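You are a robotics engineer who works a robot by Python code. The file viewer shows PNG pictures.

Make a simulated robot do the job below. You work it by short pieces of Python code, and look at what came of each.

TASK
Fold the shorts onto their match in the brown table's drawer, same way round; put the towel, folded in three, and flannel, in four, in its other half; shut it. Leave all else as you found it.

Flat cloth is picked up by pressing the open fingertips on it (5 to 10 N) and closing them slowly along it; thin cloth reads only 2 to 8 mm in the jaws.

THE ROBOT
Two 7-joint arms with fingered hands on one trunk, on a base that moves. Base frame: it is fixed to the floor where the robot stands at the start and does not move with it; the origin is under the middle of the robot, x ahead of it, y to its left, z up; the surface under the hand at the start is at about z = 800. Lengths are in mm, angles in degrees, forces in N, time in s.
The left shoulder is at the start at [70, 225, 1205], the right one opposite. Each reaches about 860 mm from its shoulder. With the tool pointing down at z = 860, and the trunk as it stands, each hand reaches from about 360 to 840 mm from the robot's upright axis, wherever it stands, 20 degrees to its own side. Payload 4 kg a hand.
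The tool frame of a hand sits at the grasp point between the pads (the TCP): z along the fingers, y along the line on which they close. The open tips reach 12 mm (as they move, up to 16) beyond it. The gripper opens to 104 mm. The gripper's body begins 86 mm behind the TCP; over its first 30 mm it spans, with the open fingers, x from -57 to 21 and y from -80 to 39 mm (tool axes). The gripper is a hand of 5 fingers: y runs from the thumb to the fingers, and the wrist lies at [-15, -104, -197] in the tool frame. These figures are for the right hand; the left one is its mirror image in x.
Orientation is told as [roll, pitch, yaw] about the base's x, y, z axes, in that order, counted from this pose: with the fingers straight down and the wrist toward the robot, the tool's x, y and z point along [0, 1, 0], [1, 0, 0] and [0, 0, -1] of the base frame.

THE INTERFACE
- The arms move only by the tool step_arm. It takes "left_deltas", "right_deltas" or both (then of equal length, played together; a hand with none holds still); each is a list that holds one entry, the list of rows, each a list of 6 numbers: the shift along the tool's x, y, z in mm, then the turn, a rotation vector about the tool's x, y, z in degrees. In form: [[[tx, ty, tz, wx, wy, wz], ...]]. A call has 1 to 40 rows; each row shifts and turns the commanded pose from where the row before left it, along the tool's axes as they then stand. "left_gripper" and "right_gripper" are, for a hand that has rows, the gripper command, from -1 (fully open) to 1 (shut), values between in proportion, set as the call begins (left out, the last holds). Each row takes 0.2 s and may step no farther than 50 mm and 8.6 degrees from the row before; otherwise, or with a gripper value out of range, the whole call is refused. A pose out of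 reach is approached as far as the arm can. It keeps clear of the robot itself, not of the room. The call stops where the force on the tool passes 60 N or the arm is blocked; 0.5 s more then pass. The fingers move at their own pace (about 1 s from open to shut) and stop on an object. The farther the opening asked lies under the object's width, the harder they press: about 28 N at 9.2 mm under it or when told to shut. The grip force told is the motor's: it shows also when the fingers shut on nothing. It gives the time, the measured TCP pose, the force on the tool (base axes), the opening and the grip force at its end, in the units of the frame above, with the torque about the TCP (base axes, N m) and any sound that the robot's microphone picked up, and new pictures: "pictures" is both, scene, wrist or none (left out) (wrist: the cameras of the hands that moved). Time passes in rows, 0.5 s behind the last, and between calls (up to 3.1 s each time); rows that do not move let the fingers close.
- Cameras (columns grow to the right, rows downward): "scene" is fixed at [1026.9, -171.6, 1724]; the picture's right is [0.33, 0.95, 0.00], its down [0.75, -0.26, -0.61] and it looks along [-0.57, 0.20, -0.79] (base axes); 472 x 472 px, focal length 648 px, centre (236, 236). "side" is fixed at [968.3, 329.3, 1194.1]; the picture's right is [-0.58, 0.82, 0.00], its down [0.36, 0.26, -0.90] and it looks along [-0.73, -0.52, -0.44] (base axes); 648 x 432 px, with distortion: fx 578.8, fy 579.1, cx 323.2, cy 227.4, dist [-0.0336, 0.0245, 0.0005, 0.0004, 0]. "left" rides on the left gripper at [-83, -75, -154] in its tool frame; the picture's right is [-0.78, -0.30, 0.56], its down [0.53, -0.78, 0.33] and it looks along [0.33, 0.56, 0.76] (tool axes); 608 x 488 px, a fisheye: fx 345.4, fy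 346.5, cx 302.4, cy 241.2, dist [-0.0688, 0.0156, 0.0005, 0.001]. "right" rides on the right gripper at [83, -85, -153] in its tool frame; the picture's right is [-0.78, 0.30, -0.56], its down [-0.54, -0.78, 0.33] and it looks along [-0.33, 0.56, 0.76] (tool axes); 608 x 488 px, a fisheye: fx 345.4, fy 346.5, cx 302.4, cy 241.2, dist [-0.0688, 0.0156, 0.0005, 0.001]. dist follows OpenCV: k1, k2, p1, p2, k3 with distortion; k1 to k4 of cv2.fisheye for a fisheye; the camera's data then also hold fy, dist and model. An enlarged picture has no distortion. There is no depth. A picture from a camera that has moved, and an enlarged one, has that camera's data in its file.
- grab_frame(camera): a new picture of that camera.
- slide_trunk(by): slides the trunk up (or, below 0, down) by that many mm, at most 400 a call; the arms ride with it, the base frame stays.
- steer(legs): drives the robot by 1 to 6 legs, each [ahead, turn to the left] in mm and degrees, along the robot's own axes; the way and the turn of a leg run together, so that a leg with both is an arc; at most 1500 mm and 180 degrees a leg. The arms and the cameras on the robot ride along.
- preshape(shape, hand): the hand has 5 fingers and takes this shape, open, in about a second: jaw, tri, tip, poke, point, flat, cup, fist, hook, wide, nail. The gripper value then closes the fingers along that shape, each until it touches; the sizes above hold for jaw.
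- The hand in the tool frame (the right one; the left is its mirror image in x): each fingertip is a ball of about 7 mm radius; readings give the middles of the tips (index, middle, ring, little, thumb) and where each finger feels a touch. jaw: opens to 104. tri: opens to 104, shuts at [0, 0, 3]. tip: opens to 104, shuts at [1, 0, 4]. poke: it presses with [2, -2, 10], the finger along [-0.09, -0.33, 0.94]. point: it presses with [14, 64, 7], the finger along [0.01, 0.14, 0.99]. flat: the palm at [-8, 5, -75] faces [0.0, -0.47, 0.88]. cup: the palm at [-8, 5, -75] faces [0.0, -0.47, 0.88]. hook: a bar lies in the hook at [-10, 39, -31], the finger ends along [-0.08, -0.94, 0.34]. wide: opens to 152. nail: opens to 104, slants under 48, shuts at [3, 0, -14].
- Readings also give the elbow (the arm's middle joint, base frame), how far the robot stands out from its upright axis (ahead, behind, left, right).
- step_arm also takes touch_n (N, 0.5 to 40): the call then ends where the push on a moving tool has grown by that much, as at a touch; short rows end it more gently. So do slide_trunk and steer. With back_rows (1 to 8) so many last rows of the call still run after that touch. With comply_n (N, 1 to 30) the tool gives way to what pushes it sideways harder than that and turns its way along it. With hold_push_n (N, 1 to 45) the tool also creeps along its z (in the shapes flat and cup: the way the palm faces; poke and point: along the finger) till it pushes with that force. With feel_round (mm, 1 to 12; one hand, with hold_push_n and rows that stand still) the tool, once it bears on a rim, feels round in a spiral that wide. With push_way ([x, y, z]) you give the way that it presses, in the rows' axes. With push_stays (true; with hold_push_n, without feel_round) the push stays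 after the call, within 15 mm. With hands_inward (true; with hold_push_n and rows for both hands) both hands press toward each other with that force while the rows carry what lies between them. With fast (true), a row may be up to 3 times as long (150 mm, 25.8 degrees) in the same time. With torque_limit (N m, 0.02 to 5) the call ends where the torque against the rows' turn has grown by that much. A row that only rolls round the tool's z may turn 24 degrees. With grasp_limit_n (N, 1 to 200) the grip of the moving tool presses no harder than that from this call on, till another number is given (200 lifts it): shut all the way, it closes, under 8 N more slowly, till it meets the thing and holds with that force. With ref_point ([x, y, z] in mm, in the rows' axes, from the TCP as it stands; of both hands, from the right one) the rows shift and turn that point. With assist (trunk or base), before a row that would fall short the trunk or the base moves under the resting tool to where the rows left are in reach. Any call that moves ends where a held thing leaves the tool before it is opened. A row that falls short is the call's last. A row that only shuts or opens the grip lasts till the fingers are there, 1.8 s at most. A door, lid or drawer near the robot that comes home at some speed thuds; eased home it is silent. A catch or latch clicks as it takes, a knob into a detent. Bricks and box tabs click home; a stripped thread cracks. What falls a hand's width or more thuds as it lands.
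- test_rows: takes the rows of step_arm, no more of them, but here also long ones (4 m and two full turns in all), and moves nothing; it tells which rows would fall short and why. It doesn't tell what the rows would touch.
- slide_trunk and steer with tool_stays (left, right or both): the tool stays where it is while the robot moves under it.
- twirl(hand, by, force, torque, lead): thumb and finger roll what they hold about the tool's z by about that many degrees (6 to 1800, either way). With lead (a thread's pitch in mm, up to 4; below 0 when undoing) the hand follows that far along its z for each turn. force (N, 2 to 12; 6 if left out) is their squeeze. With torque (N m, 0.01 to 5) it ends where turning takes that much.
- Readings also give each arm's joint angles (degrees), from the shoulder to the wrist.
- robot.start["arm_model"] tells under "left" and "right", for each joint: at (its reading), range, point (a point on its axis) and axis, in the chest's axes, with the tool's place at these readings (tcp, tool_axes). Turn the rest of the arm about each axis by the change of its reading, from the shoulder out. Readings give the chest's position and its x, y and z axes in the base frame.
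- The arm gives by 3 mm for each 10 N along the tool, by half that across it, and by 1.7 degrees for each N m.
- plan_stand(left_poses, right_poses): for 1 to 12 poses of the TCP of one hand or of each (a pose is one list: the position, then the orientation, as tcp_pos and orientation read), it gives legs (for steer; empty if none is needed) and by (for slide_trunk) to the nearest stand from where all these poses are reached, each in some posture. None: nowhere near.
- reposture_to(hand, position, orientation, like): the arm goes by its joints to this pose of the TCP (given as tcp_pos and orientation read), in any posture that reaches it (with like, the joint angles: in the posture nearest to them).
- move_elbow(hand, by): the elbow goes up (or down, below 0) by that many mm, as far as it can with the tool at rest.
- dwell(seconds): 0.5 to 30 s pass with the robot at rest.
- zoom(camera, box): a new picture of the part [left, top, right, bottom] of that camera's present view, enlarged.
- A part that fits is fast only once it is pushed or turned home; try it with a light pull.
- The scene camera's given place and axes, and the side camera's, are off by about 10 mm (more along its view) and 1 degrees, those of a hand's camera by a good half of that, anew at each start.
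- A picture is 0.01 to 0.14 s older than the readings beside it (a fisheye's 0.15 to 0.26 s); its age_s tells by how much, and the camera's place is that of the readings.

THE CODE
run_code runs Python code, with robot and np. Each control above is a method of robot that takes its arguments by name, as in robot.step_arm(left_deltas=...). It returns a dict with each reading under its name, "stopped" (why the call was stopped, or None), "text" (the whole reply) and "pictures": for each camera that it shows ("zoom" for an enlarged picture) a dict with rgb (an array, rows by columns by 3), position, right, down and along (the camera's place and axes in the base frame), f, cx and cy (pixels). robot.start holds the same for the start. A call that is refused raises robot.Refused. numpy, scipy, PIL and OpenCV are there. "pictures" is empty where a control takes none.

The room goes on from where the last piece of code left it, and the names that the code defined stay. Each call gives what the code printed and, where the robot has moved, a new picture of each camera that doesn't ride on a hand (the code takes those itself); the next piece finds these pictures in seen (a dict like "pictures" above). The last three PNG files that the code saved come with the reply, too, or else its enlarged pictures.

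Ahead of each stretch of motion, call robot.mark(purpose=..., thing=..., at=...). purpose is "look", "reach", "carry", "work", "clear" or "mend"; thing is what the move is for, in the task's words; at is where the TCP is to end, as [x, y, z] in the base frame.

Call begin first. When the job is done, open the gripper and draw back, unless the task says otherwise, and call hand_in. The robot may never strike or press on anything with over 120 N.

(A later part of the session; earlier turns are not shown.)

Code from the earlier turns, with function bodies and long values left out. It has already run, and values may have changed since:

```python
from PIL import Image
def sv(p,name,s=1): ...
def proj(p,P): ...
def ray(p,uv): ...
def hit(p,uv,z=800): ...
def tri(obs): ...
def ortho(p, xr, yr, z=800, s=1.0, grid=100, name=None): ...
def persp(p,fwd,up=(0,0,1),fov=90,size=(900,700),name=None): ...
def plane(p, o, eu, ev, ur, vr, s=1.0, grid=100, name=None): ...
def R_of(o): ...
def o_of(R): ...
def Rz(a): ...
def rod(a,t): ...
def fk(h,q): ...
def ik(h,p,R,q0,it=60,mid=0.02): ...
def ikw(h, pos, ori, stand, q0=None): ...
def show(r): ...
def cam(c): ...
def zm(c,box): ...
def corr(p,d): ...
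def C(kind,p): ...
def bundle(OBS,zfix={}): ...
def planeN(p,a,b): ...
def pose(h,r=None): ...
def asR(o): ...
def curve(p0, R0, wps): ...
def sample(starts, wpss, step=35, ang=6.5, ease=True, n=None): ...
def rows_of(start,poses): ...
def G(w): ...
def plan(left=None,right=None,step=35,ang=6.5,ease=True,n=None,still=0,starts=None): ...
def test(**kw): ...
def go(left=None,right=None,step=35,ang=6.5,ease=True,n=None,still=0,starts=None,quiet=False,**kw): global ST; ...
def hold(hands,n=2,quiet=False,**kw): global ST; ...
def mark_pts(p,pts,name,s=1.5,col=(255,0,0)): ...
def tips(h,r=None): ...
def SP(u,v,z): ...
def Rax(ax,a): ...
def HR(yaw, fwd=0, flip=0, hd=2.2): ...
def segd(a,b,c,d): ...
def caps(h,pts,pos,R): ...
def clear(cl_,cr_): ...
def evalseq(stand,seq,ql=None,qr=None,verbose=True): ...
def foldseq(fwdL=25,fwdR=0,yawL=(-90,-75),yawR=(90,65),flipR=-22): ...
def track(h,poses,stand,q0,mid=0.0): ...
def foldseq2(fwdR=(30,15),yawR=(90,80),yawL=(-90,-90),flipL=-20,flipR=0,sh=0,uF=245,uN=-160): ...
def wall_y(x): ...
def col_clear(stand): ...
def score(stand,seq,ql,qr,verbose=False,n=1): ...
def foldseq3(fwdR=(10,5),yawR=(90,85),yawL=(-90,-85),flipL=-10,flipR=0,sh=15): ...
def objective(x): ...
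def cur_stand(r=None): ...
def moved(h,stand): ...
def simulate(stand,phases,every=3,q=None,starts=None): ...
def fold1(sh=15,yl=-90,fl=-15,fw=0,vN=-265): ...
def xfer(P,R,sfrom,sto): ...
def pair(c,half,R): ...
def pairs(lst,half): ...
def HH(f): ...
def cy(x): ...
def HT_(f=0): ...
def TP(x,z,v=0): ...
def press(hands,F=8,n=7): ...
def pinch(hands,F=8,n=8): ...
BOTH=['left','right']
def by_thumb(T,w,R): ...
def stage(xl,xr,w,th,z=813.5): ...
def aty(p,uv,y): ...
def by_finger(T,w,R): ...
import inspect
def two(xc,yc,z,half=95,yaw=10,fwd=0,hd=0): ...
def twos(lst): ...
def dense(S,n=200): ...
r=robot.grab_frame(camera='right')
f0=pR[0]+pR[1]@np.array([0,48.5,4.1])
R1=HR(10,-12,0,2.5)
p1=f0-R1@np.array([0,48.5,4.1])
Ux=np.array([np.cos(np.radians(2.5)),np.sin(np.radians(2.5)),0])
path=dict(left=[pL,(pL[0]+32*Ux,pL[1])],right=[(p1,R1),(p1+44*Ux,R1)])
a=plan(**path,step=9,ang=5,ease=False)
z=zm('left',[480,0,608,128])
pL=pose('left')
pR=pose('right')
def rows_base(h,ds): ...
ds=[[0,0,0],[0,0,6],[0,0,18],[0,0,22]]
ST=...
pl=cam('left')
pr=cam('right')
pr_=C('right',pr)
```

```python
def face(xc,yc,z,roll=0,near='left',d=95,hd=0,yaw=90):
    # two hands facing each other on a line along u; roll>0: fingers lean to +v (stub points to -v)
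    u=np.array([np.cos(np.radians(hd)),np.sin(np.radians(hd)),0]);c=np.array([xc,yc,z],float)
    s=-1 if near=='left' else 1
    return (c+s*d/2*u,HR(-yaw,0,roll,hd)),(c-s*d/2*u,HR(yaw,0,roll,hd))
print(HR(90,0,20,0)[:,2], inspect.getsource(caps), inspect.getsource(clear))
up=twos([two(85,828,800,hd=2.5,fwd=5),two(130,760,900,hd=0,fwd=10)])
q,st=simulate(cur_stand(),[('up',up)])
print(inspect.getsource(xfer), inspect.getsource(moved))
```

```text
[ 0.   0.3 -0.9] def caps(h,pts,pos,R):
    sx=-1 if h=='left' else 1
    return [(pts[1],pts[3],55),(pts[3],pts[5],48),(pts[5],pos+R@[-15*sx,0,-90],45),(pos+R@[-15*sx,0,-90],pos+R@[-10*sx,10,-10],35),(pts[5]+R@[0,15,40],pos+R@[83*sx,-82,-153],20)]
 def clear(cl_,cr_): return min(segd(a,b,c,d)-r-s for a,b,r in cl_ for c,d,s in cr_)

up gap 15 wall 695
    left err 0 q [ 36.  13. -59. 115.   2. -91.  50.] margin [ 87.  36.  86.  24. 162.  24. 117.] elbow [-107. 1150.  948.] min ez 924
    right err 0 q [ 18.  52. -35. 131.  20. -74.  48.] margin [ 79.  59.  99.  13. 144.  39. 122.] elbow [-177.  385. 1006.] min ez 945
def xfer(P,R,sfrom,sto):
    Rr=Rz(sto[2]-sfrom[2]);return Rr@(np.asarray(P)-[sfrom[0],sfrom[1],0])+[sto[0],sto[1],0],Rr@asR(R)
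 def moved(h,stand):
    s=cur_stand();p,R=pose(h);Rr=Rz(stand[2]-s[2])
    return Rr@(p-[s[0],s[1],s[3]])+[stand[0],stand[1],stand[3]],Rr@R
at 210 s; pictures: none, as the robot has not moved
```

```python
S0=cur_stand()
def arc_end(s,d,t):
    a=np.radians(s[2]);b=np.radians(s[2]+t)
    if abs(t)<1e-6: return (s[0]+d*np.cos(a),s[1]+d*np.sin(a),s[2],s[3])
    r=d/np.radians(t);return (s[0]+r*(np.sin(b)-np.sin(a)),s[1]-r*(np.cos(b)-np.cos(a)),s[2]+t,s[3])
for d,t in((170,0),(150,-14),(140,-22)):
    S1=arc_end(S0,d,t);print('=======',np.round(S1))
    st1={h:xfer(*st[h],S0,S1) for h in st}
    print([st1[h][0].round() for h in st1])
    q1,s1=simulate(S1,[('hover',twos([two(390,580,850,half=108,yaw=0)])),('down',twos([two(390,580,812,half=108,yaw=0)])),
      ('lift',twos([two(390,580,950,half=108,yaw=0,fwd=15)])),
      ('lay',twos([two(440,700,935,half=108,yaw=0,fwd=20),two(280,700,835,half=108,yaw=0,fwd=42)])),
      ('up',twos([two(250,700,880,half=108,yaw=0,fwd=30)])),
      ('face',twos([two(300,700,890,half=90,yaw=50),face(345,700,860),face(345,700,815)])),
      ('lift2',twos([face(345,720,950)]))],q=q,starts=st1)
```

```text
======= [-190.  861.    4. 1204.]
[array([300., 865., 900.]), array([300., 675., 900.])]
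hover gap 10 wall 660
    left err 0 q [ 53. -22. -64.  53.   6. -77.  62.] margin [103.   1.  83.  33. 158.  24. 110.] elbow [ 119.  965. 1031.] min ez 948
    right err 0 q [ 23.  62. -29.  95.  48. -55.  27.] margin [ 83.  77. 113.  15. 116.  43. 125.] elbow [  -9.  359. 1060.] min ez 1015
down gap 10 wall 666
    left err 0 q [ 53. -22. -70.  47.   9. -71.  66.] margin [117.   1.  77.  45. 155.  41. 106.] elbow [ 118.  964. 1031.] min ez 1030
    right err 0 q [ 21.  59. -31.  92.  46. -51.  26.] margin [ 87.  82. 116.  50. 117.  62. 145.] elbow [ -10.  368. 1045.] min ez 1045
lift gap 10 wall 633
    left err 0 q [ 59. -17. -71.  71.   2. -87.  70.] margin [111.   2.  76.  50. 156.  28. 102.] elbow [ 143.  992. 1051.] min ez 1031
    right err 0 q [ 14.  74. -19. 110.  43. -47.  40.] margin [ 80.  73. 118.  34. 119.  64. 132.] elbow [ -45.  329. 1113.] min ez 1054
lay gap 10 wall 648
    left err 0 q [ 36.   9. -93.  99. -44. -89.  91.] margin [102.  10.  54.  45. 120.  26.  81.] elbow [  56. 1132.  936.] min ez 936
    right err 0 q [-29.  32.  -6. 122. -47. -25.  75.] margin [ 37.  55. 118.  22. 117.  54.  97.] elbow [-214.  459.  950.] min ez 950
up gap 10 wall 687
    left err 0 q [ 37.   8. -86. 113. -30. -98.  78.] margin [102.  31.  55.  31. 124.  17.  84.] elbow [  62. 1128.  941.] min ez 938
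    right err 0 q [-30.  52.  -7. 137. -20. -47.  67.] margin [ 36.  61. 139.   7. 124.  68. 100.] elbow [-176.  377. 1017.] min ez 968
face gap 0 wall 622
    left err 0 q [ 60.  -3. -80.  64.  78. -55. -35.] margin [104.  20.  62.  29.  86.  20.  96.] elbow [ 153. 1070. 1041.] min ez 947
    right err 0 q [ 47.  35. -48.  69.  88. -75. -70.] margin [ 36.  58.  99.   7.  75.  37. 102.] elbow [ 120.  479. 1025.] min ez 1025
lift2 gap 5 wall 766
    left err 0 q [ 71.   2. -74.  78.  82. -66. -24.] margin [ 99.  21.  68.  65.  82.  49. 139.] elbow [ 180. 1102. 1100.] min ez 1048
    right err 0 q [ 58.  37. -46.  80.  90. -85. -55.] margin [112.  58.  99.  64.  74.  30. 105.] elbow [ 144.  471. 1070.] min ez 1031
======= [-210.  842.  -10. 1204.]
[array([266., 727., 900.]), array([220., 543., 900.])]
hover gap 9 wall 656
    left err 0 q [ 46.  -4. -52.  72.   1. -86.  59.] margin [103.  19.  88.  33. 162.  24. 113.] elbow [135. 968. 987.] min ez 949
    right err 0 q [ 44.  36. -41.  80.  41. -63.  17.] margin [ 87.  59. 106.  17. 123.  42. 127.] elbow [ -17.  393. 1015.] min ez 1004
down gap 10 wall 700
    left err 0 q [ 44.  -4. -53.  68.  -0. -81.  61.] margin [110.  19.  94.  66. 163.  32. 111.] elbow [126. 968. 978.] min ez 978
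    right err 0 q [ 41.  34. -42.  76.  40. -58.  16.] margin [107.  57. 105.  66. 124.  55. 156.] elbow [ -20.  401. 1004.] min ez 1004
lift gap 10 wall 669
    left err 0 q [ 49.  -2. -55.  87.  -8. -94.  61.] margin [111.  20.  92.  57. 156.  21. 110.] elbow [148. 977. 998.] min ez 979
    right err 0 q [ 41.  42. -35.  97.  37. -60.  23.] margin [107.  59. 106.  47. 125.  55. 149.] elbow [ -45.  365. 1026.] min ez 1006
lay gap 10 wall 685
    left err 0 q [ 19.  21. -71. 108. -54. -84.  85.] margin [ 85.  25.  76.  36. 110.  23.  87.] elbow [  23. 1130.  908.] min ez 908
    right err 0 q [ -5.  28. -27. 113. -34. -27.  57.] margin [ 61.  49. 105.  31. 130.  54. 115.] elbow [-219.  464.  909.] min ez 909
up gap 10 wall 712
    left err 0 q [ 19.  19. -66. 122. -40. -94.  69.] margin [ 85.  42.  77.  22. 114.  21.  92.] elbow [  27. 1118.  907.] min ez 907
    right err 0 q [  3.  40. -33. 127. -10. -51.  49.] margin [ 63.  55. 114.  17. 137.  64. 117.] elbow [-190.  402.  946.] min ez 919
face gap 0 wall 641
    left err 0 q [ 49.  16. -63.  80.  67. -62. -31.] margin [ 87.  39.  83.  19.  96.  23. 105.] elbow [ 160. 1075. 1002.] min ez 912
    right err 0 q [ 63.   7. -61.  37.  92. -75. -83.] margin [72. 30. 86. 17. 72. 37. 89.] elbow [ 108.  532. 1064.] min ez 958
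lift2 gap 5 wall 804
    left err 0 q [ 59.  20. -57.  92.  73. -75. -20.] margin [111.  40.  85.  52.  91.  40. 143.] elbow [ 190. 1094. 1053.] min ez 1008
    right err 0 q [ 72.  11. -60.  52.  93. -83. -66.] margin [98. 31. 86. 38. 71. 32. 93.] elbow [ 119.  507. 1111.] min ez 1069
======= [-221.  833.  -18. 1204.]
[array([234., 653., 900.]), array([163., 477., 900.])]
hover gap 7 wall 648
    left err 0 q [ 43.   7. -47.  81.   3. -89.  60.] margin [102.  30.  89.  31. 161.  24. 112.] elbow [148. 972. 974.] min ez 948
    right err 0 q [ 51.  21. -46.  68.  39. -61.  12.] margin [ 88.  44. 101.  17. 125.  41. 127.] elbow [ -21.  415. 1020.] min ez 992
down gap 10 wall 722
    left err 0 q [ 41.   6. -48.  77.   1. -84.  62.] margin [107.  29.  99.  65. 162.  28. 110.] elbow [139. 973. 965.] min ez 965
    right err 0 q [ 49.  20. -47.  63.  39. -56.  10.] margin [115.  43. 100.  61. 125.  56. 161.] elbow [ -23.  424. 1009.] min ez 1009
lift gap 10 wall 689
    left err 0 q [ 47.   9. -50.  95.  -7. -97.  62.] margin [108.  30.  97.  49. 157.  18. 109.] elbow [163. 977. 989.] min ez 967
    right err 0 q [ 49.  28. -41.  87.  35. -60.  19.] margin [115.  45. 101.  57. 126.  55. 153.] elbow [ -50.  385. 1022.] min ez 1010
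lay gap 10 wall 705
    left err 0 q [ 13.  28. -64. 113. -55. -85.  86.] margin [ 79.  35.  83.  30. 109.  20.  86.] elbow [  33. 1131.  914.] min ez 914
    right err 0 q [  5.  22. -35. 106. -28. -26.  50.] margin [ 71.  36. 100.  38. 132.  56. 122.] elbow [-223.  478.  896.] min ez 896
up gap 10 wall 731
    left err 0 q [ 14.  26. -59. 127. -40. -95.  71.] margin [ 79.  49.  84.  17. 113.  20.  90.] elbow [  38. 1121.  912.] min ez 912
    right err 0 q [ 14.  31. -42. 120.  -7. -51.  42.] margin [ 73.  48. 105.  24. 142.  64. 124.] elbow [-198.  421.  926.] min ez 904
face gap 0 wall 657
    left err 0 q [ 46.  27. -58.  87.  68. -61. -28.] margin [ 81.  50.  89.  14.  95.  22. 103.] elbow [ 171. 1081. 1001.] min ez 919
    right err 14 q [ 71. -16. -61.   3.  93. -74. -99.] margin [83.  6. 84.  1. 70. 37. 73.] elbow [  91.  607. 1113.] min ez 937
lift2 gap 4 wall 877
    left err 0 q [ 56.  32. -53.  99.  74. -74. -18.] margin [113.  51.  89.  45.  90.  41. 146.] elbow [ 200. 1098. 1052.] min ez 1008
    right err 10 q [ 80. -12. -61.  19.  94. -84. -82.] margin [89.  6. 86.  1. 70. 31. 74.] elbow [ 100.  580. 1158.] min ez 1122
at 210 s; pictures: none, as the robot has not moved
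```

```python
S1=arc_end(S0,162,-8);print(np.round(S1))
st1={h:xfer(*st[h],S0,S1) for h in st}
q1,s1=simulate(S1,[('hover',twos([two(390,580,850,half=108,yaw=0)])),('down',twos([two(390,580,812,half=108,yaw=0)])),
      ('lift',twos([two(390,590,950,half=108,yaw=0,fwd=15)])),
      ('lay',twos([two(400,770,935,half=108,yaw=0,fwd=20),two(245,770,835,half=108,yaw=0,fwd=42)])),
      ('up',twos([two(215,770,880,half=108,yaw=0,fwd=30)]))],q=q,starts=st1)
for near in ('left','right'):
    print('=========',near)
    sg=1 if near=='left' else -1
    mid=two(270,770,890,half=95,yaw=50);mid=((mid[0][0]+[-30*sg,0,0],mid[0][1]),(mid[1][0]+[30*sg,0,0],mid[1][1]))
    q2,s2=simulate(S1,[('face',twos([mid,face(292,770,860,near=near,d=104),face(292,770,815,near=near,d=104)])),('lift2',twos([face(292,800,950,near=near,d=104)]))],q=q1,starts=s1)
    S2=arc_end(S1,-330,0);print(np.round(S2))
    s3={h:xfer(*s2[h],S1,S2) for h in s2}
    for dirn in (1,-1):
        print('--- stub to',-dirn)
        simulate(S2,[('in',twos([face(-88,815+dirn*85,810,near=near,d=104,hd=2.5),face(-88,815+dirn*85,780,near=near,d=104,hd=2.5)])),('lay',twos([face(-88,815-dirn*50,695,roll=dirn*30,near=near,d=104,hd=2.5)]))],q=q2,starts=s3)
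```

```text
[-197.  849.   -4. 1204.]
hover gap 10 wall 664
    left err 0 q [ 48. -12. -55.  65.   1. -83.  59.] margin [103.  11.  88.  33. 162.  24. 113.] elbow [127. 965. 998.] min ez 949
    right err 0 q [ 36.  47. -36.  88.  43. -61.  21.] margin [ 86.  70. 111.  16. 121.  43. 126.] elbow [ -13.  376. 1024.] min ez 1010
down gap 10 wall 682
    left err 0 q [ 46. -12. -56.  61.  -1. -78.  61.] margin [112.  11.  91.  59. 163.  34. 111.] elbow [119. 964. 989.] min ez 989
    right err 0 q [ 34.  45. -37.  85.  42. -57.  20.] margin [100.  68. 110.  57. 121.  56. 152.] elbow [ -16.  384. 1011.] min ez 1011
lift gap 10 wall 655
    left err 0 q [ 50.  -8. -58.  83.  -8. -92.  61.] margin [112.  12.  89.  61. 156.  23. 110.] elbow [ 139.  986. 1003.] min ez 989
    right err 0 q [ 33.  53. -29. 105.  38. -58.  30.] margin [ 98.  69. 111.  39. 123.  57. 142.] elbow [ -41.  352. 1041.] min ez 1016
lay gap 10 wall 667
    left err 0 q [ 12.  27. -73. 117. -58. -80.  84.] margin [ 78.  19.  74.  26. 106.  23.  88.] elbow [ -29. 1197.  911.] min ez 911
    right err 0 q [-10.  36. -39. 122. -55. -45.  79.] margin [ 56.  54. 105.  21. 109.  43.  93.] elbow [-194.  439.  932.] min ez 931
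up gap 10 wall 721
    left err 0 q [ 13.  25. -68. 131. -43. -91.  68.] margin [ 78.  48.  75.  13. 110.  24.  92.] elbow [ -25. 1186.  907.] min ez 907
    right err 0 q [ -5.  42. -40. 138. -28. -62.  61.] margin [ 56.  61. 107.   6. 117.  53.  99.] elbow [-170.  411.  949.] min ez 937
========= left
face gap 13 wall 660
    left err 0 q [ 47.  22. -69.  97.  65. -61. -24.] margin [ 80.  45.  78.   9.  97.  26. 107.] elbow [ 130. 1159.  996.] min ez 913
    right err 0 q [ 53.  22. -62.  72.  86. -68. -59.] margin [ 64.  45.  85.   6.  77.  43. 113.] elbow [ 102.  492. 1026.] min ez 957
lift2 gap 14 wall 786
    left err 0 q [ 57.  27. -61. 109.  75. -74. -15.] margin [113.  46.  79.  35.  89.  41. 150.] elbow [ 159. 1184. 1050.] min ez 1003
    right err 0 q [ 65.  21. -60.  81.  88. -78. -44.] margin [105.  44.  85.  63.  76.  37. 115.] elbow [ 133.  494. 1078.] min ez 1032
[-526.  875.   -4. 1204.]
--- stub to -1
in gap 14 wall 836
    left err 0 q [ 36.  41. -67. 111.  63. -55. -25.] margin [102.  53.  80.  26.  90.  42. 147.] elbow [-264. 1282.  996.] min ez 996
    right err 0 q [ 50.  13. -69.  75.  77. -62. -49.] margin [107.  36.  78.  60.  77.  39. 123.] elbow [-225.  570. 1001.] min ez 1001
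lay gap 14 wall 839
    left err 0 q [ 44.  -1. -82.  71.  45. -76. -11.] margin [103.  22.  65.  35. 106.  39. 151.] elbow [-210. 1049.  970.] min ez 966
    right err 0 q [  36.   19.  -48.   44.  114.  -73. -110.] margin [102.  39.  80.  42.  50.  42.  62.] elbow [-286.  536.  955.] min ez 955
--- stub to 1
in gap 14 wall 766
    left err 0 q [ 44.  13. -76.  94.  52. -57. -11.] margin [110.  36.  71.  35.  92.  42. 159.] elbow [-207. 1134.  972.] min ez 972
    right err 0 q [ 46.  33. -61.  81.  88. -67. -65.] margin [108.  47.  86.  55.  75.  38. 107.] elbow [-277.  463. 1012.] min ez 1012
lay gap 14 wall 791
    left err 0 q [ 18.  35. -59.  85. 116. -35. -95.] margin [84. 41. 72. 47. 48. 63. 77.] elbow [-327. 1259.  941.] min ez 941
    right err 0 q [ 52.  -0. -81.  56.  58. -71. -40.] margin [113.  23.  66.  54.  81.  44. 111.] elbow [-211.  646. 1004.] min ez 1003
========= right
face gap 13 wall 649
    left err 0 q [ 53.  15. -64.  72.  76. -62. -43.] margin [ 81.  38.  80.  11.  87.  26. 107.] elbow [ 160. 1113. 1018.] min ez 913
    right err 0 q [ 45.  34. -65.  99.  79. -64. -44.] margin [ 63.  57.  82.   6.  83.  47. 114.] elbow [  48.  434. 1011.] min ez 958
lift2 gap 14 wall 733
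    left err 0 q [ 63.  21. -59.  85.  82. -74. -33.] margin [107.  39.  83.  59.  82.  41. 131.] elbow [ 182. 1148. 1071.] min ez 1025
    right err 0 q [ 58.  31. -60. 107.  84. -76. -29.] margin [112.  54.  83.  37.  80.  39. 130.] elbow [  94.  445. 1058.] min ez 1017
[-526.  875.   -4. 1204.]
--- stub to -1
in gap 14 wall 791
    left err 0 q [ 43.  33. -62.  90.  76. -58. -42.] margin [109.  47.  85.  47.  83.  42. 130.] elbow [-226. 1244. 1001.] min ez 1001
    right err 0 q [ 43.  23. -73.  99.  66. -60. -33.] margin [109.  46.  74.  35.  83.  41. 139.] elbow [-266.  520.  980.] min ez 980
lay gap 14 wall 773
    left err 0 q [ 53.  -8. -79.  45.  56. -69. -29.] margin [111.  15.  68.  43.  93.  46. 134.] elbow [-186. 1006. 1010.] min ez 996
    right err 0 q [  22.   35.  -54.   74.  119.  -60. -105.] margin [88. 49. 75. 45. 45. 55. 67.] elbow [-371.  460.  951.] min ez 951
--- stub to 1
in gap 14 wall 717
    left err 0 q [ 50.   9. -70.  73.  67. -56. -31.] margin [108.  32.  77.  59.  84.  42. 141.] elbow [-182. 1105.  997.] min ez 997
    right err 0 q [ 37.  46. -63. 105.  82. -60. -54.] margin [103.  58.  84.  30.  79.  40. 118.] elbow [-341.  409. 1016.] min ez 1016
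lay gap 14 wall 740
    left err 0 q [ 26.  23. -47.  63. 112. -52. -97.] margin [92. 35. 79. 61. 52. 63. 75.] elbow [-281. 1195.  932.] min ez 932
    right err 0 q [ 43.  10. -82.  83.  47. -77. -25.] margin [104.  33.  65.  39.  88.  38. 124.] elbow [-251.  592.  966.] min ez 966
at 210 s; pictures: none, as the robot has not moved
```

```python
robot.mark(purpose='clear',thing='towel',at=[130,868,905])
go(**twos([two(68,826,775,hd=2.5,fwd=0),two(85,800,860,half=102,yaw=5,hd=2,fwd=6),two(130,750,905,half=108,yaw=0,hd=4,fwd=8)]),step=32,left_gripper=G(42),right_gripper=G(42),grasp_limit_n=200)
robot.mark(purpose='reach',thing='flannel',at=[390,688,850])
ST=robot.steer(legs=[[162,-8]]); show(ST)
pl=cam('left'); pr=cam('right')
pl_=C('left',pl); pr_=C('right',pr)
a=ortho(pl_,(180,600),(380,780),z=802,s=2,grid=50,name='o1.png')
b=ortho(pr_,(180,600),(380,780),z=802,s=2,grid=50,name='o2.png')
```

```text
stopped: None t 212.6 base [-358.5, 852.4, 3.5] chest [-359.1, 850.7, 1203.8]
left [122.5, 857.1, 904.9] [0.3, -8.0, 4.0] F [0.0, 0.3, 0.1] w 41.3 ff 0.1 q [35.2, 7.8, -58.9, 113.7, -4.9, -102.5, 58.4] el [-107.0, 1119.0, 941.0]
right [138.4, 641.8, 905.7] [0.1, -7.9, 4.0] F [0.8, 0.7, -1.3] w 41.0 ff 0.2 q [18.6, 52.2, -31.4, 129.7, 23.0, -76.7, 49.9] el [-178.0, 381.0, 1010.0]
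  > left joints allow a turn about the tool's z of: [250.0, -30.0]
  > right joints allow a turn about the tool's z of: [50.0, -230.0]
stopped: None t 214.4 base [-197.4, 847.3, -4.5] chest [-193.9, 848.8, 1203.8]
left [283.6, 788.9, 904.0] [0.2, -8.0, -3.9] F [-0.5, 0.7, 1.8] w 41.3 ff 0.0 q [35.1, 7.8, -59.0, 113.7, -4.9, -102.4, 58.5] el [91.0, 1081.0, 941.0]
right [269.9, 573.6, 904.4] [0.1, -7.9, -3.9] F [1.4, 1.0, 0.6] w 41.0 ff 0.1 q [18.6, 52.2, -31.4, 129.7, 22.8, -76.6, 49.9] el [-81.0, 360.0, 1010.0]
at 214 s; pictures: scene, side, o1.png, o2.png
```

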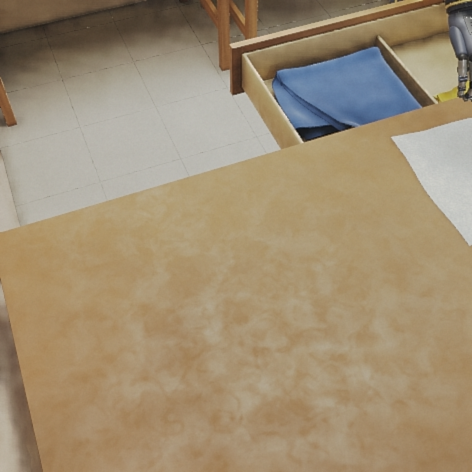

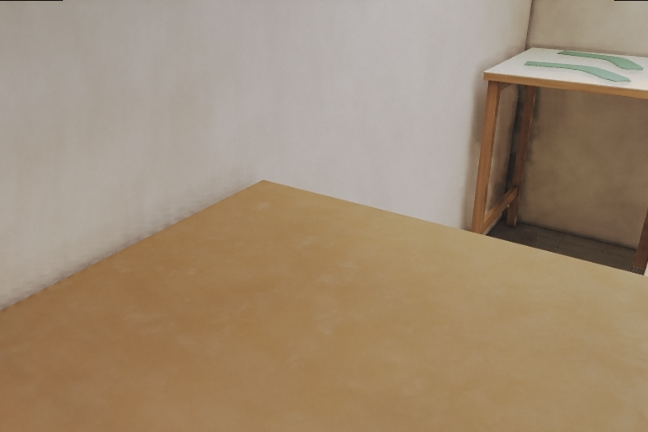

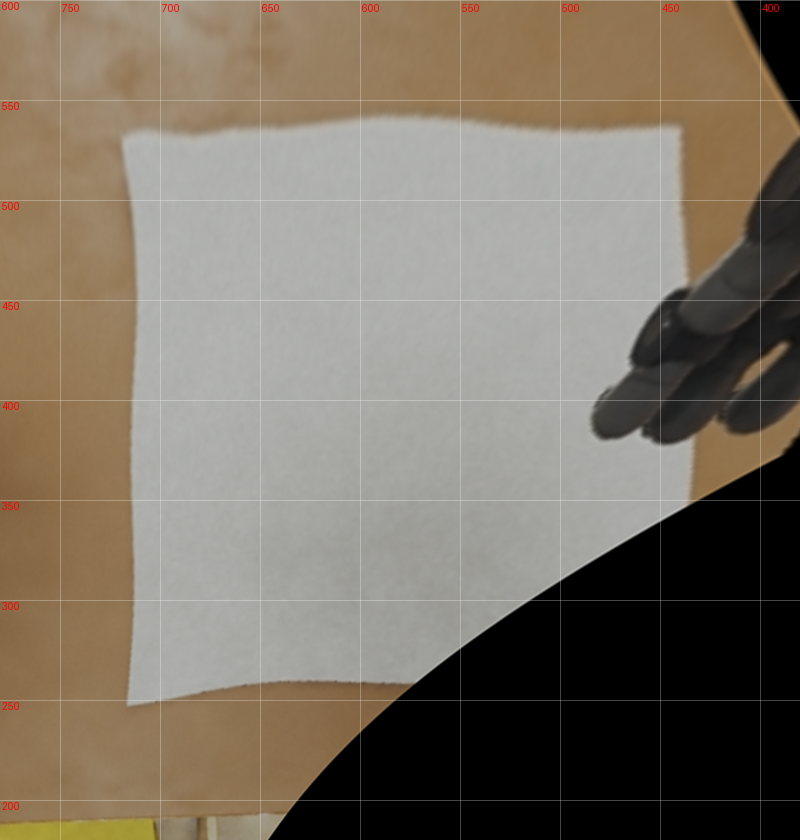

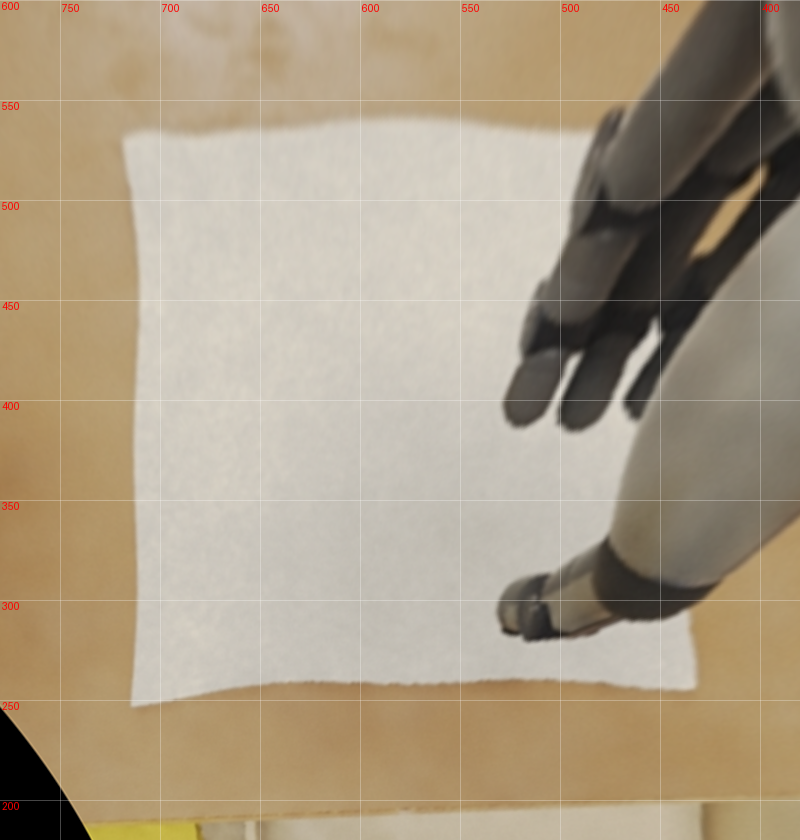

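```python
path=twos([two(385,590,868,half=108,yaw=0,hd=1.1,fwd=2),two(395.5,574,840,half=108,yaw=0,hd=1.1),two(395.5,574,816,half=108,yaw=0,hd=1.1)])
t=test(**path,step=25)
if 'every row is in reach' in t['text']:
    robot.mark(purpose='reach',thing='flannel',at=[393,682,812])
    go(**path,step=25)
    press(BOTH,F=8,n=6)
    print(tips('left'),tips('right'))
    pinch(BOTH,F=8,n=7)
    pl=cam('left'); pr=cam('right')
    sv(pl,'l.png',2); sv(pr,'r.png',2)
```

```text
10 rows: every row is in reach
left fingertips at the last pose, as now bent (base frame): [[420.0, 677.0, 813.0], [420.0, 694.0, 813.0], [421.0, 710.0, 817.0], [423.0, 725.0, 829.0], [363.0, 682.0, 814.0]]
right fingertips at the last pose, as now bent (base frame): [[424.0, 473.0, 813.0], [425.0, 456.0, 813.0], [426.0, 440.0, 817.0], [428.0, 425.0, 829.0], [367.0, 466.0, 814.0]]
stopped: None t 216.9 base [-197.5, 847.3, -4.5] chest [-195.4, 849.1, 1203.8]
left [392.3, 682.5, 817.2] [0.1, -0.1, 0.9] F [-0.6, 0.4, 2.7] w 41.3 ff 0.0 q [58.2, -8.3, -77.1, 59.7, 18.5, -76.7, 75.4] el [163.0, 980.0, 1037.0]
right [396.0, 466.3, 816.9] [0.0, -0.1, 1.2] F [1.2, -0.2, 0.8] w 41.0 ff 0.1 q [33.8, 44.5, -35.2, 83.6, 43.1, -57.0, 16.3] el [-13.0, 386.0, 1010.0]
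  > left joints allow a turn about the tool's z of: [100.0, -20.0]
  > right joints allow a turn about the tool's z of: [140.0, -80.0]
pressed [([391.8, 682.6, 812.4], [0.0, 1.5, 7.6]), ([396.2, 466.4, 811.7], [2.4, -0.3, 7.1])]
[[420.  677.2 808.8]
 [419.5 694.  808.7]
 [420.  709.9 812.6]
 [422.3 725.1 824.6]
 [363.1 682.3 809.6]] [[424.9 472.9 807.7]
 [424.1 455.8 807.7]
 [425.6 440.1 811.7]
 [428.1 424.5 824.1]
 [366.9 464.1 808.4]]
pinched [([392.4, 682.1, 813.3], 0.0, 5.1), ([396.1, 467.2, 812.7], 0.0, 5.1)]
at 221 s; pictures: scene, side, l.png, r.png
```

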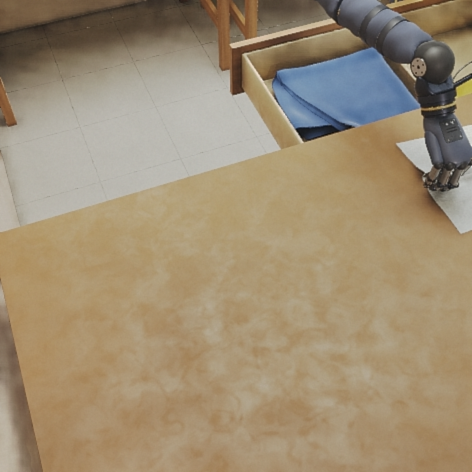

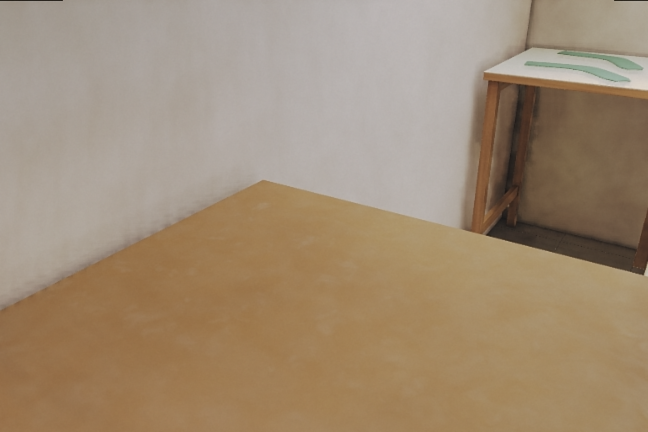

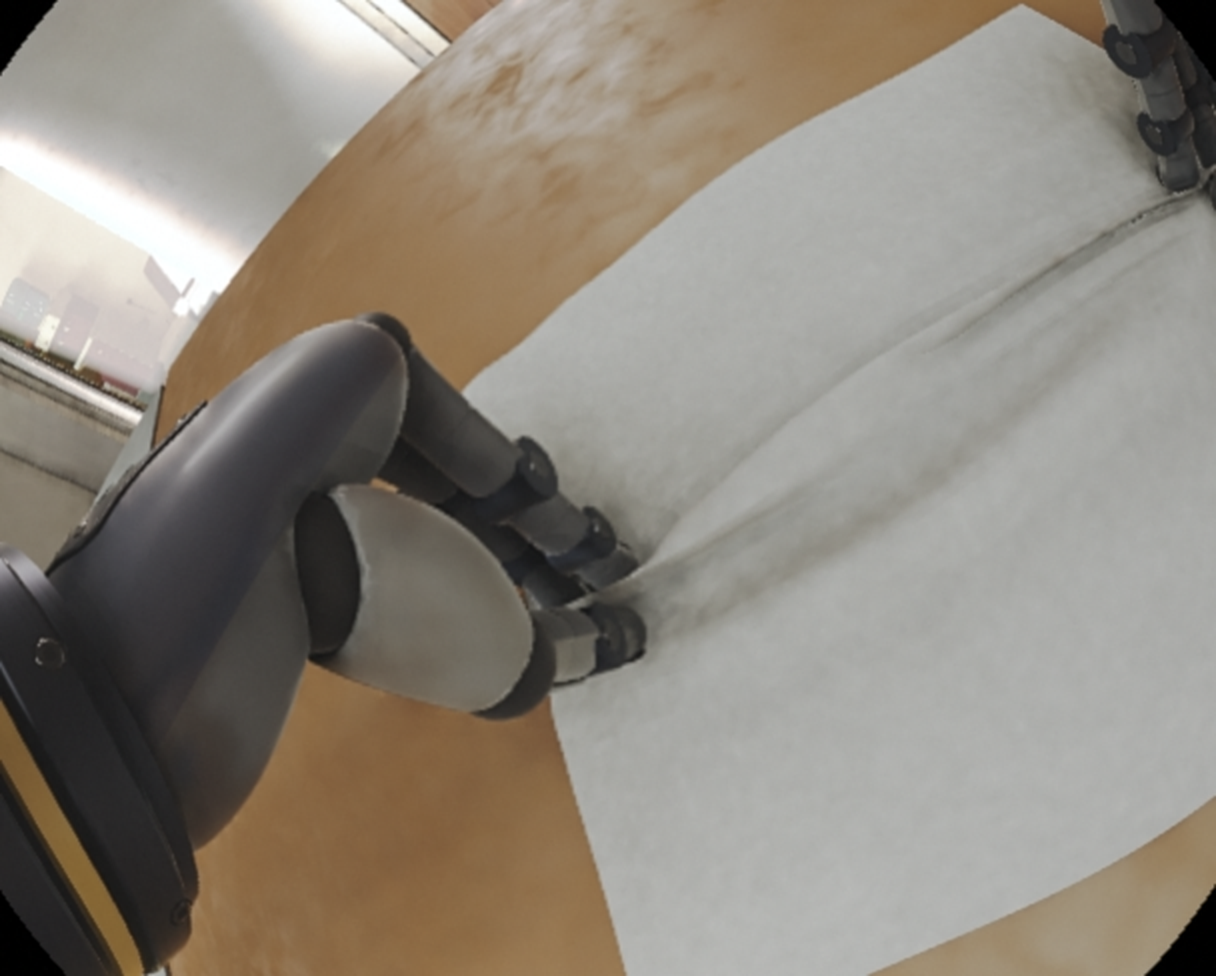

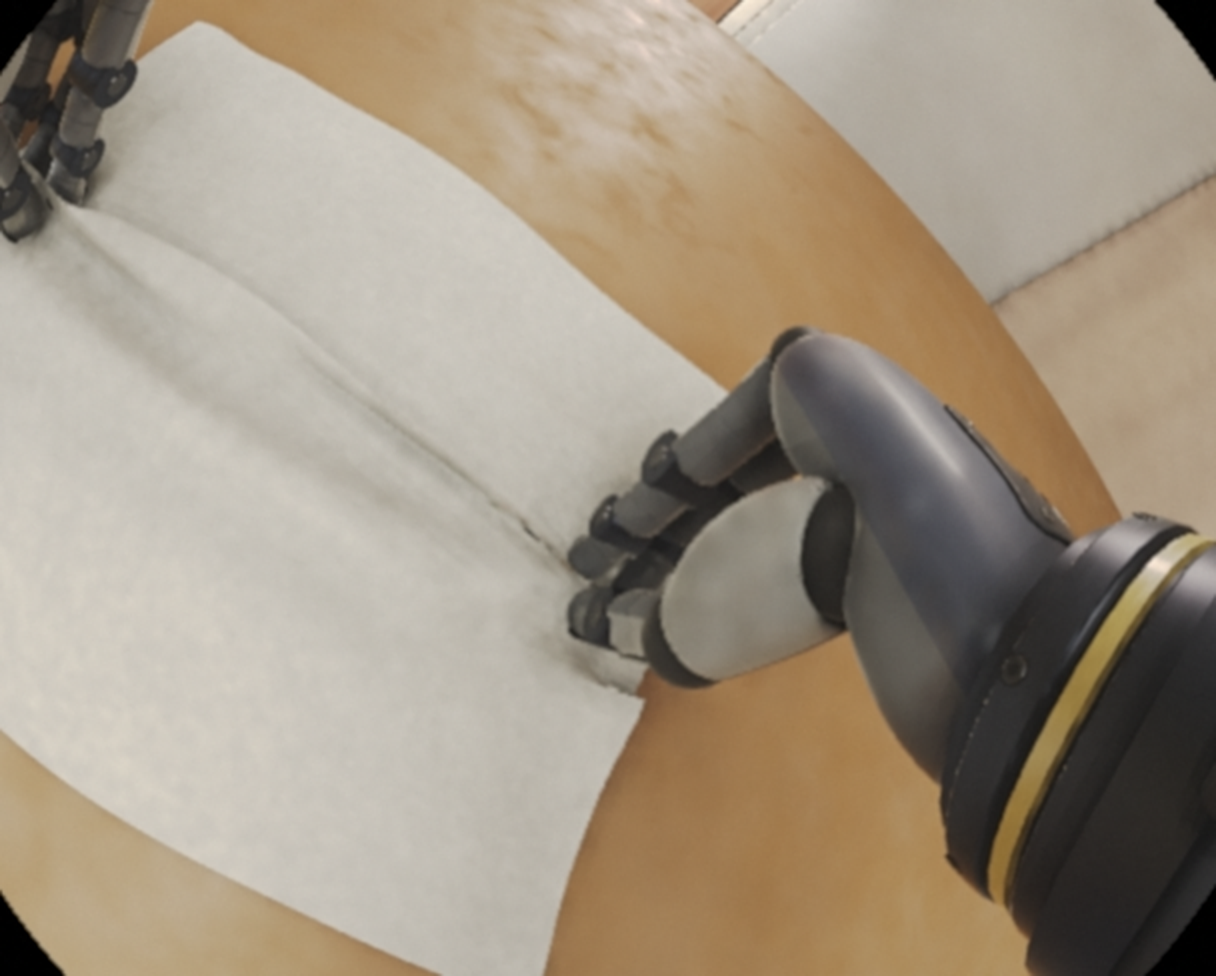

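```python
pl_=C('left',pl); pr_=C('right',pr)
z=zm('right',[255,245,365,365]); sv(z,'z1.png',1.3)
z=zm('left',[520,30,608,140]); sv(z,'z2.png',1.3)
a=ortho(pl_,(220,560),(400,750),z=802,s=1.6,grid=25)
b=ortho(pr_,(220,560),(400,750),z=802,s=1.6,grid=25)
I=Image.new('RGB',(a.width*2,a.height));I.paste(a,(0,0));I.paste(b,(a.width,0));I.save('o.png')
print(ST['left_fingertips'],ST['right_fingertips'])
```

```text
[[-6.0, 2.4, 3.8], [11.2, 1.9, 4.8], [27.0, 0.2, 0.0], [42.4, 3.4, -12.7], [0.3, -12.3, 4.4]] [[7.6, 2.7, 3.8], [-11.6, 1.4, 4.7], [-26.6, 4.6, -0.1], [-43.2, 2.9, -12.0], [0.3, -14.0, 4.0]]
at 221 s; pictures: z1.png, z2.png, o.png
```

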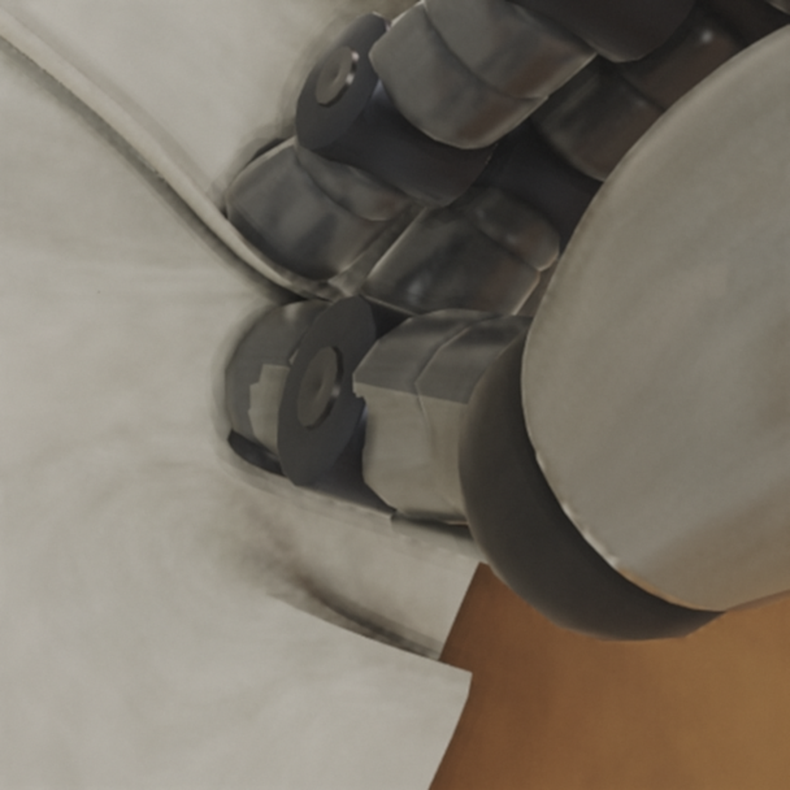

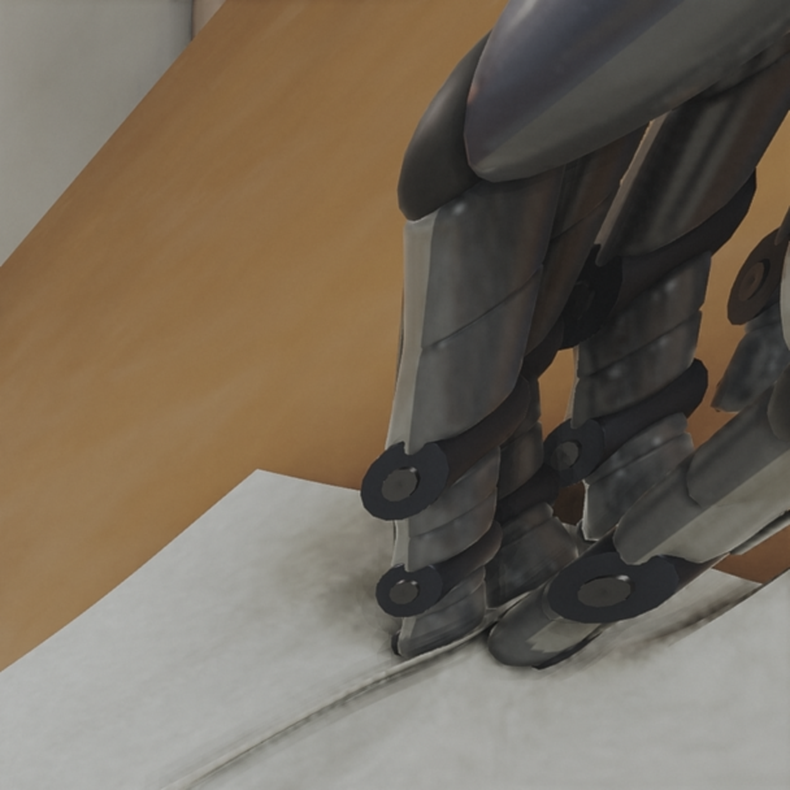

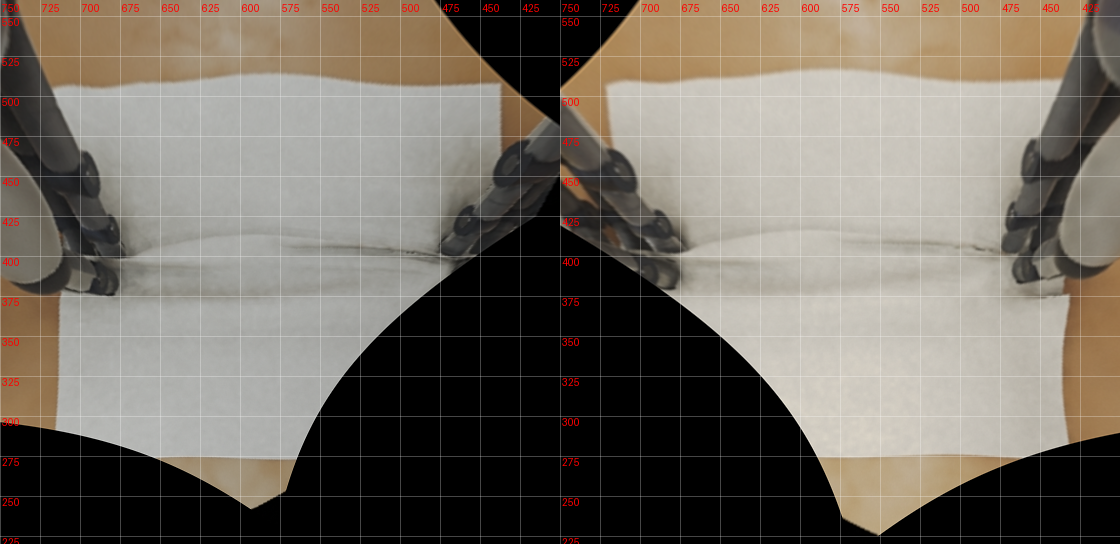

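```python
hold(BOTH,1,hold_push_n=6,grasp_limit_n=200,left_gripper=1,right_gripper=1,quiet=True)
print([(ST[h+'_width'],ST[h+'_finger_force']) for h in BOTH])
robot.mark(purpose='work',thing='flannel',at=[392,682,870])
go(**twos([two(394,574,870,half=108,yaw=0,hd=1.1,fwd=3)]),step=16)
pl=cam('left'); pr=cam('right')
sv(pl,'l.png',2); sv(pr,'r.png',2)
```

```text
[(0.0, 28.1), (0.0, 27.8)]
stopped: None t 223.2 base [-197.6, 847.3, -4.5] chest [-195.4, 849.3, 1204.4]
left [392.9, 682.7, 866.6] [0.0, -2.6, 1.1] F [-1.5, -2.5, -1.1] w 0.0 ff 28.1 q [67.9, -5.6, -85.9, 66.7, 28.1, -79.9, 82.5] el [190.0, 992.0, 1083.0]
right [395.4, 464.3, 865.1] [-0.2, -2.3, 1.2] F [2.7, 2.4, 0.6] w 0.0 ff 27.7 q [35.0, 47.5, -33.2, 89.5, 44.3, -60.6, 18.0] el [-16.0, 373.0, 1025.0]
  > left joints allow a turn about the tool's z of: [110.0, -30.0]
  > right joints allow a turn about the tool's z of: [150.0, -100.0]
at 224 s; pictures: scene, side, l.png, r.png
```

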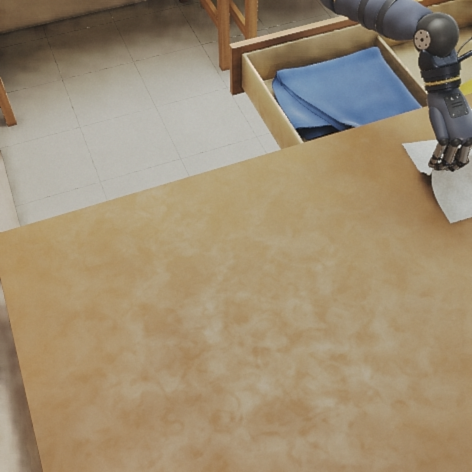

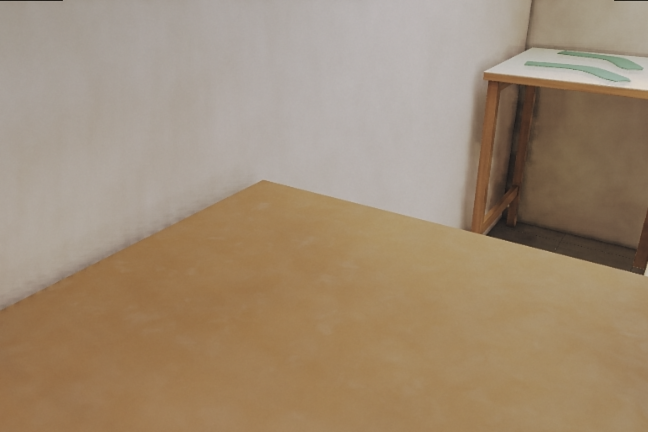

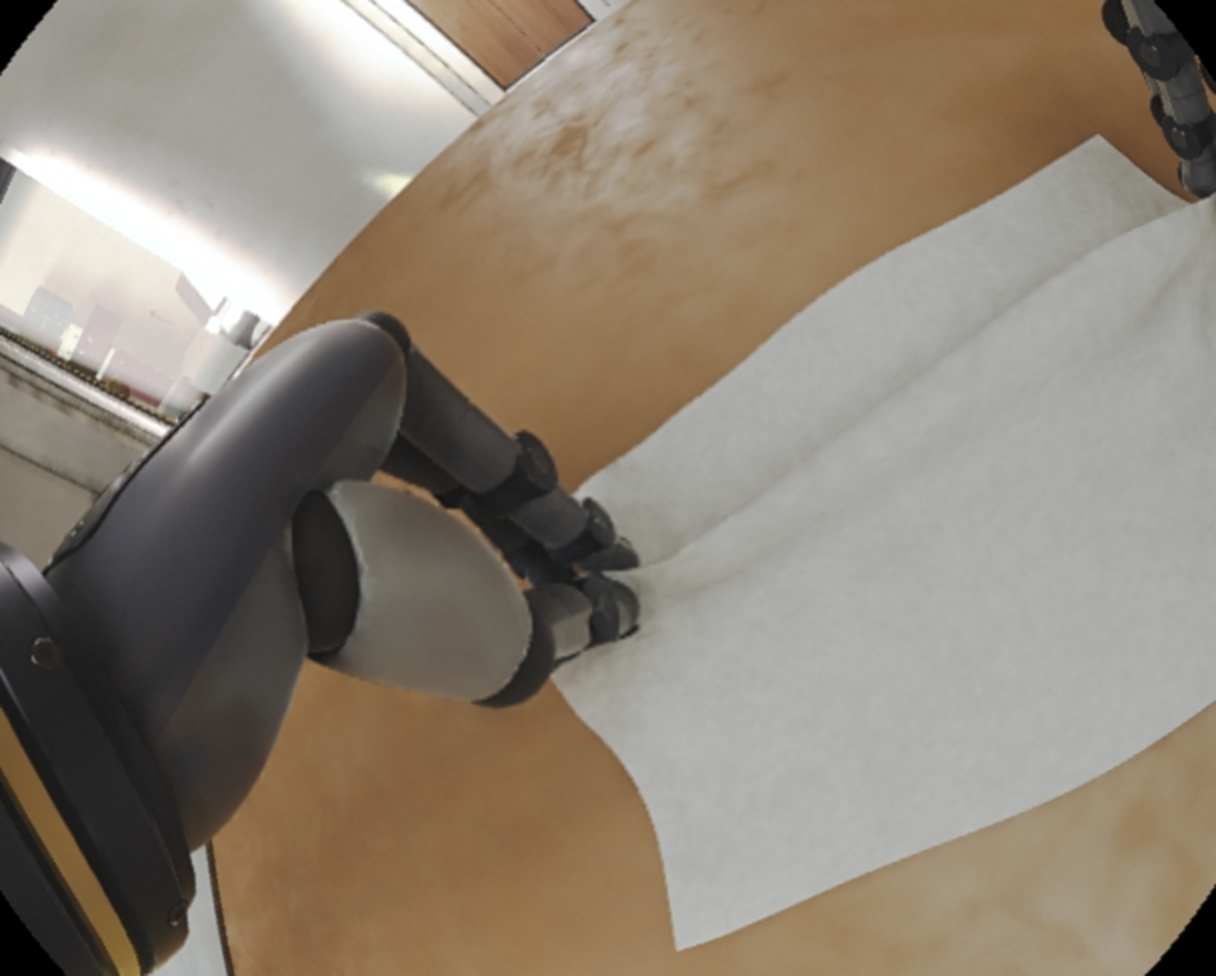

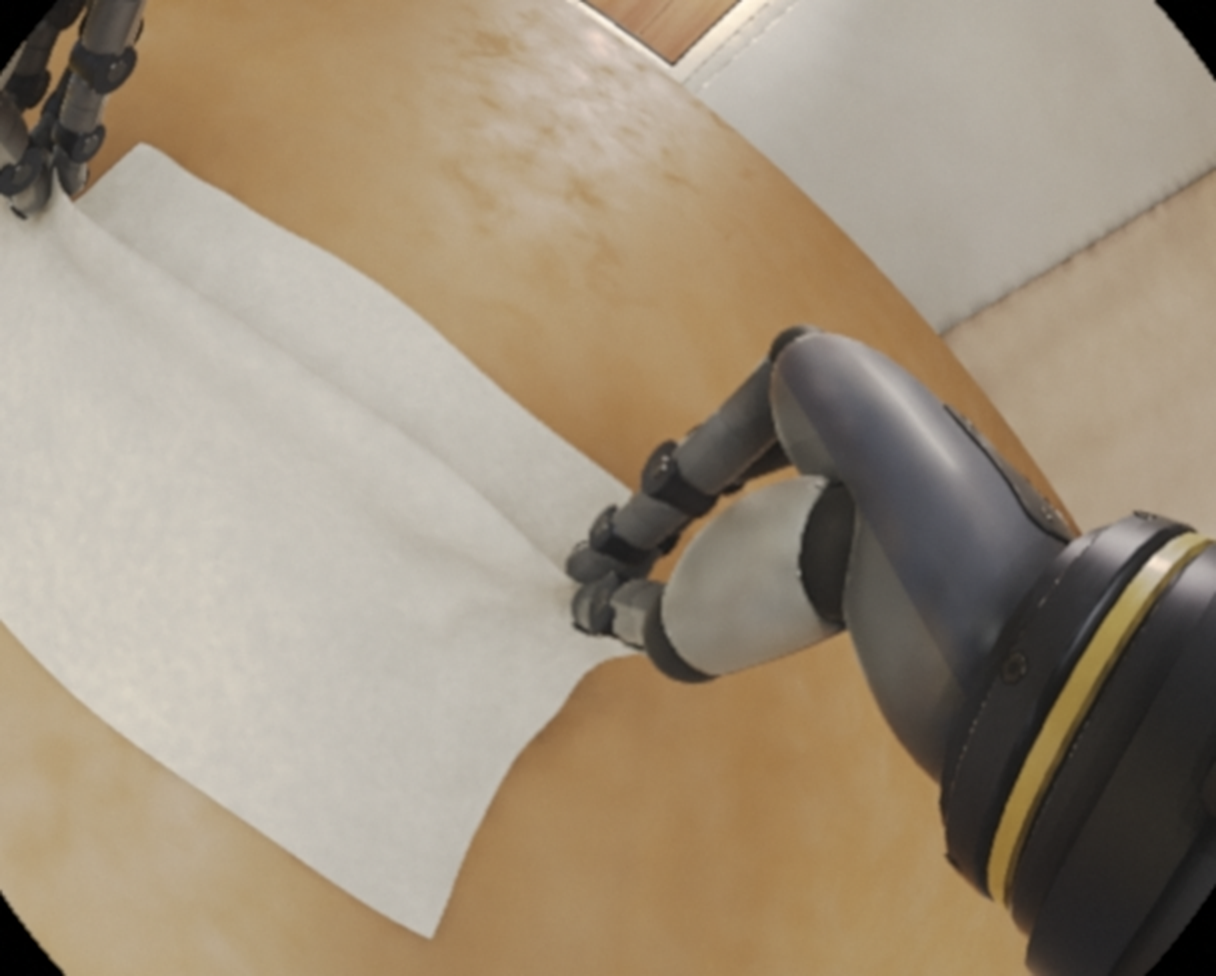

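```python
path=twos([two(394,576,945,half=108,yaw=0,hd=1.1,fwd=10),two(396,610,968,half=108,yaw=0,hd=0,fwd=14),two(410,770,962,half=108,yaw=0,hd=0,fwd=20)])
t=test(**path,step=22)
if 'every row is in reach' in t['text']:
    robot.mark(purpose='work',thing='flannel',at=[410,878,962])
    go(**path,step=22)
    pl=cam('left'); pr=cam('right')
    sv(pl,'l.png',2); sv(pr,'r.png',2)
```

```text
15 rows: every row is in reach
left fingertips at the last pose, as now bent (base frame): [[416.0, 872.0, 960.0], [413.0, 887.0, 961.0], [410.0, 905.0, 963.0], [407.0, 920.0, 975.0], [404.0, 877.0, 958.0]]
right fingertips at the last pose, as now bent (base frame): [[411.0, 668.0, 960.0], [415.0, 655.0, 959.0], [410.0, 635.0, 963.0], [407.0, 620.0, 974.0], [402.0, 661.0, 956.0]]
stopped: None t 227.1 base [-197.5, 847.3, -4.5] chest [-195.4, 849.3, 1203.8]
left [409.9, 877.5, 963.0] [0.3, -20.1, -0.2] F [-1.1, -0.1, -0.3] w 0.0 ff 28.3 q [73.4, 30.8, -87.1, 109.2, 17.8, -83.5, 86.2] el [185.0, 1197.0, 1121.0]
right [409.9, 661.9, 963.0] [0.4, -20.2, -0.3] F [3.8, 0.7, -0.6] w 0.0 ff 28.1 q [38.1, 29.4, -39.5, 110.3, 11.8, -74.2, 42.3] el [37.0, 454.0, 982.0]
  > left joints allow a turn about the tool's z of: [70.0, -100.0]
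  > right joints allow a turn about the tool's z of: [90.0, -220.0]
at 228 s; pictures: scene, side, l.png, r.png
```

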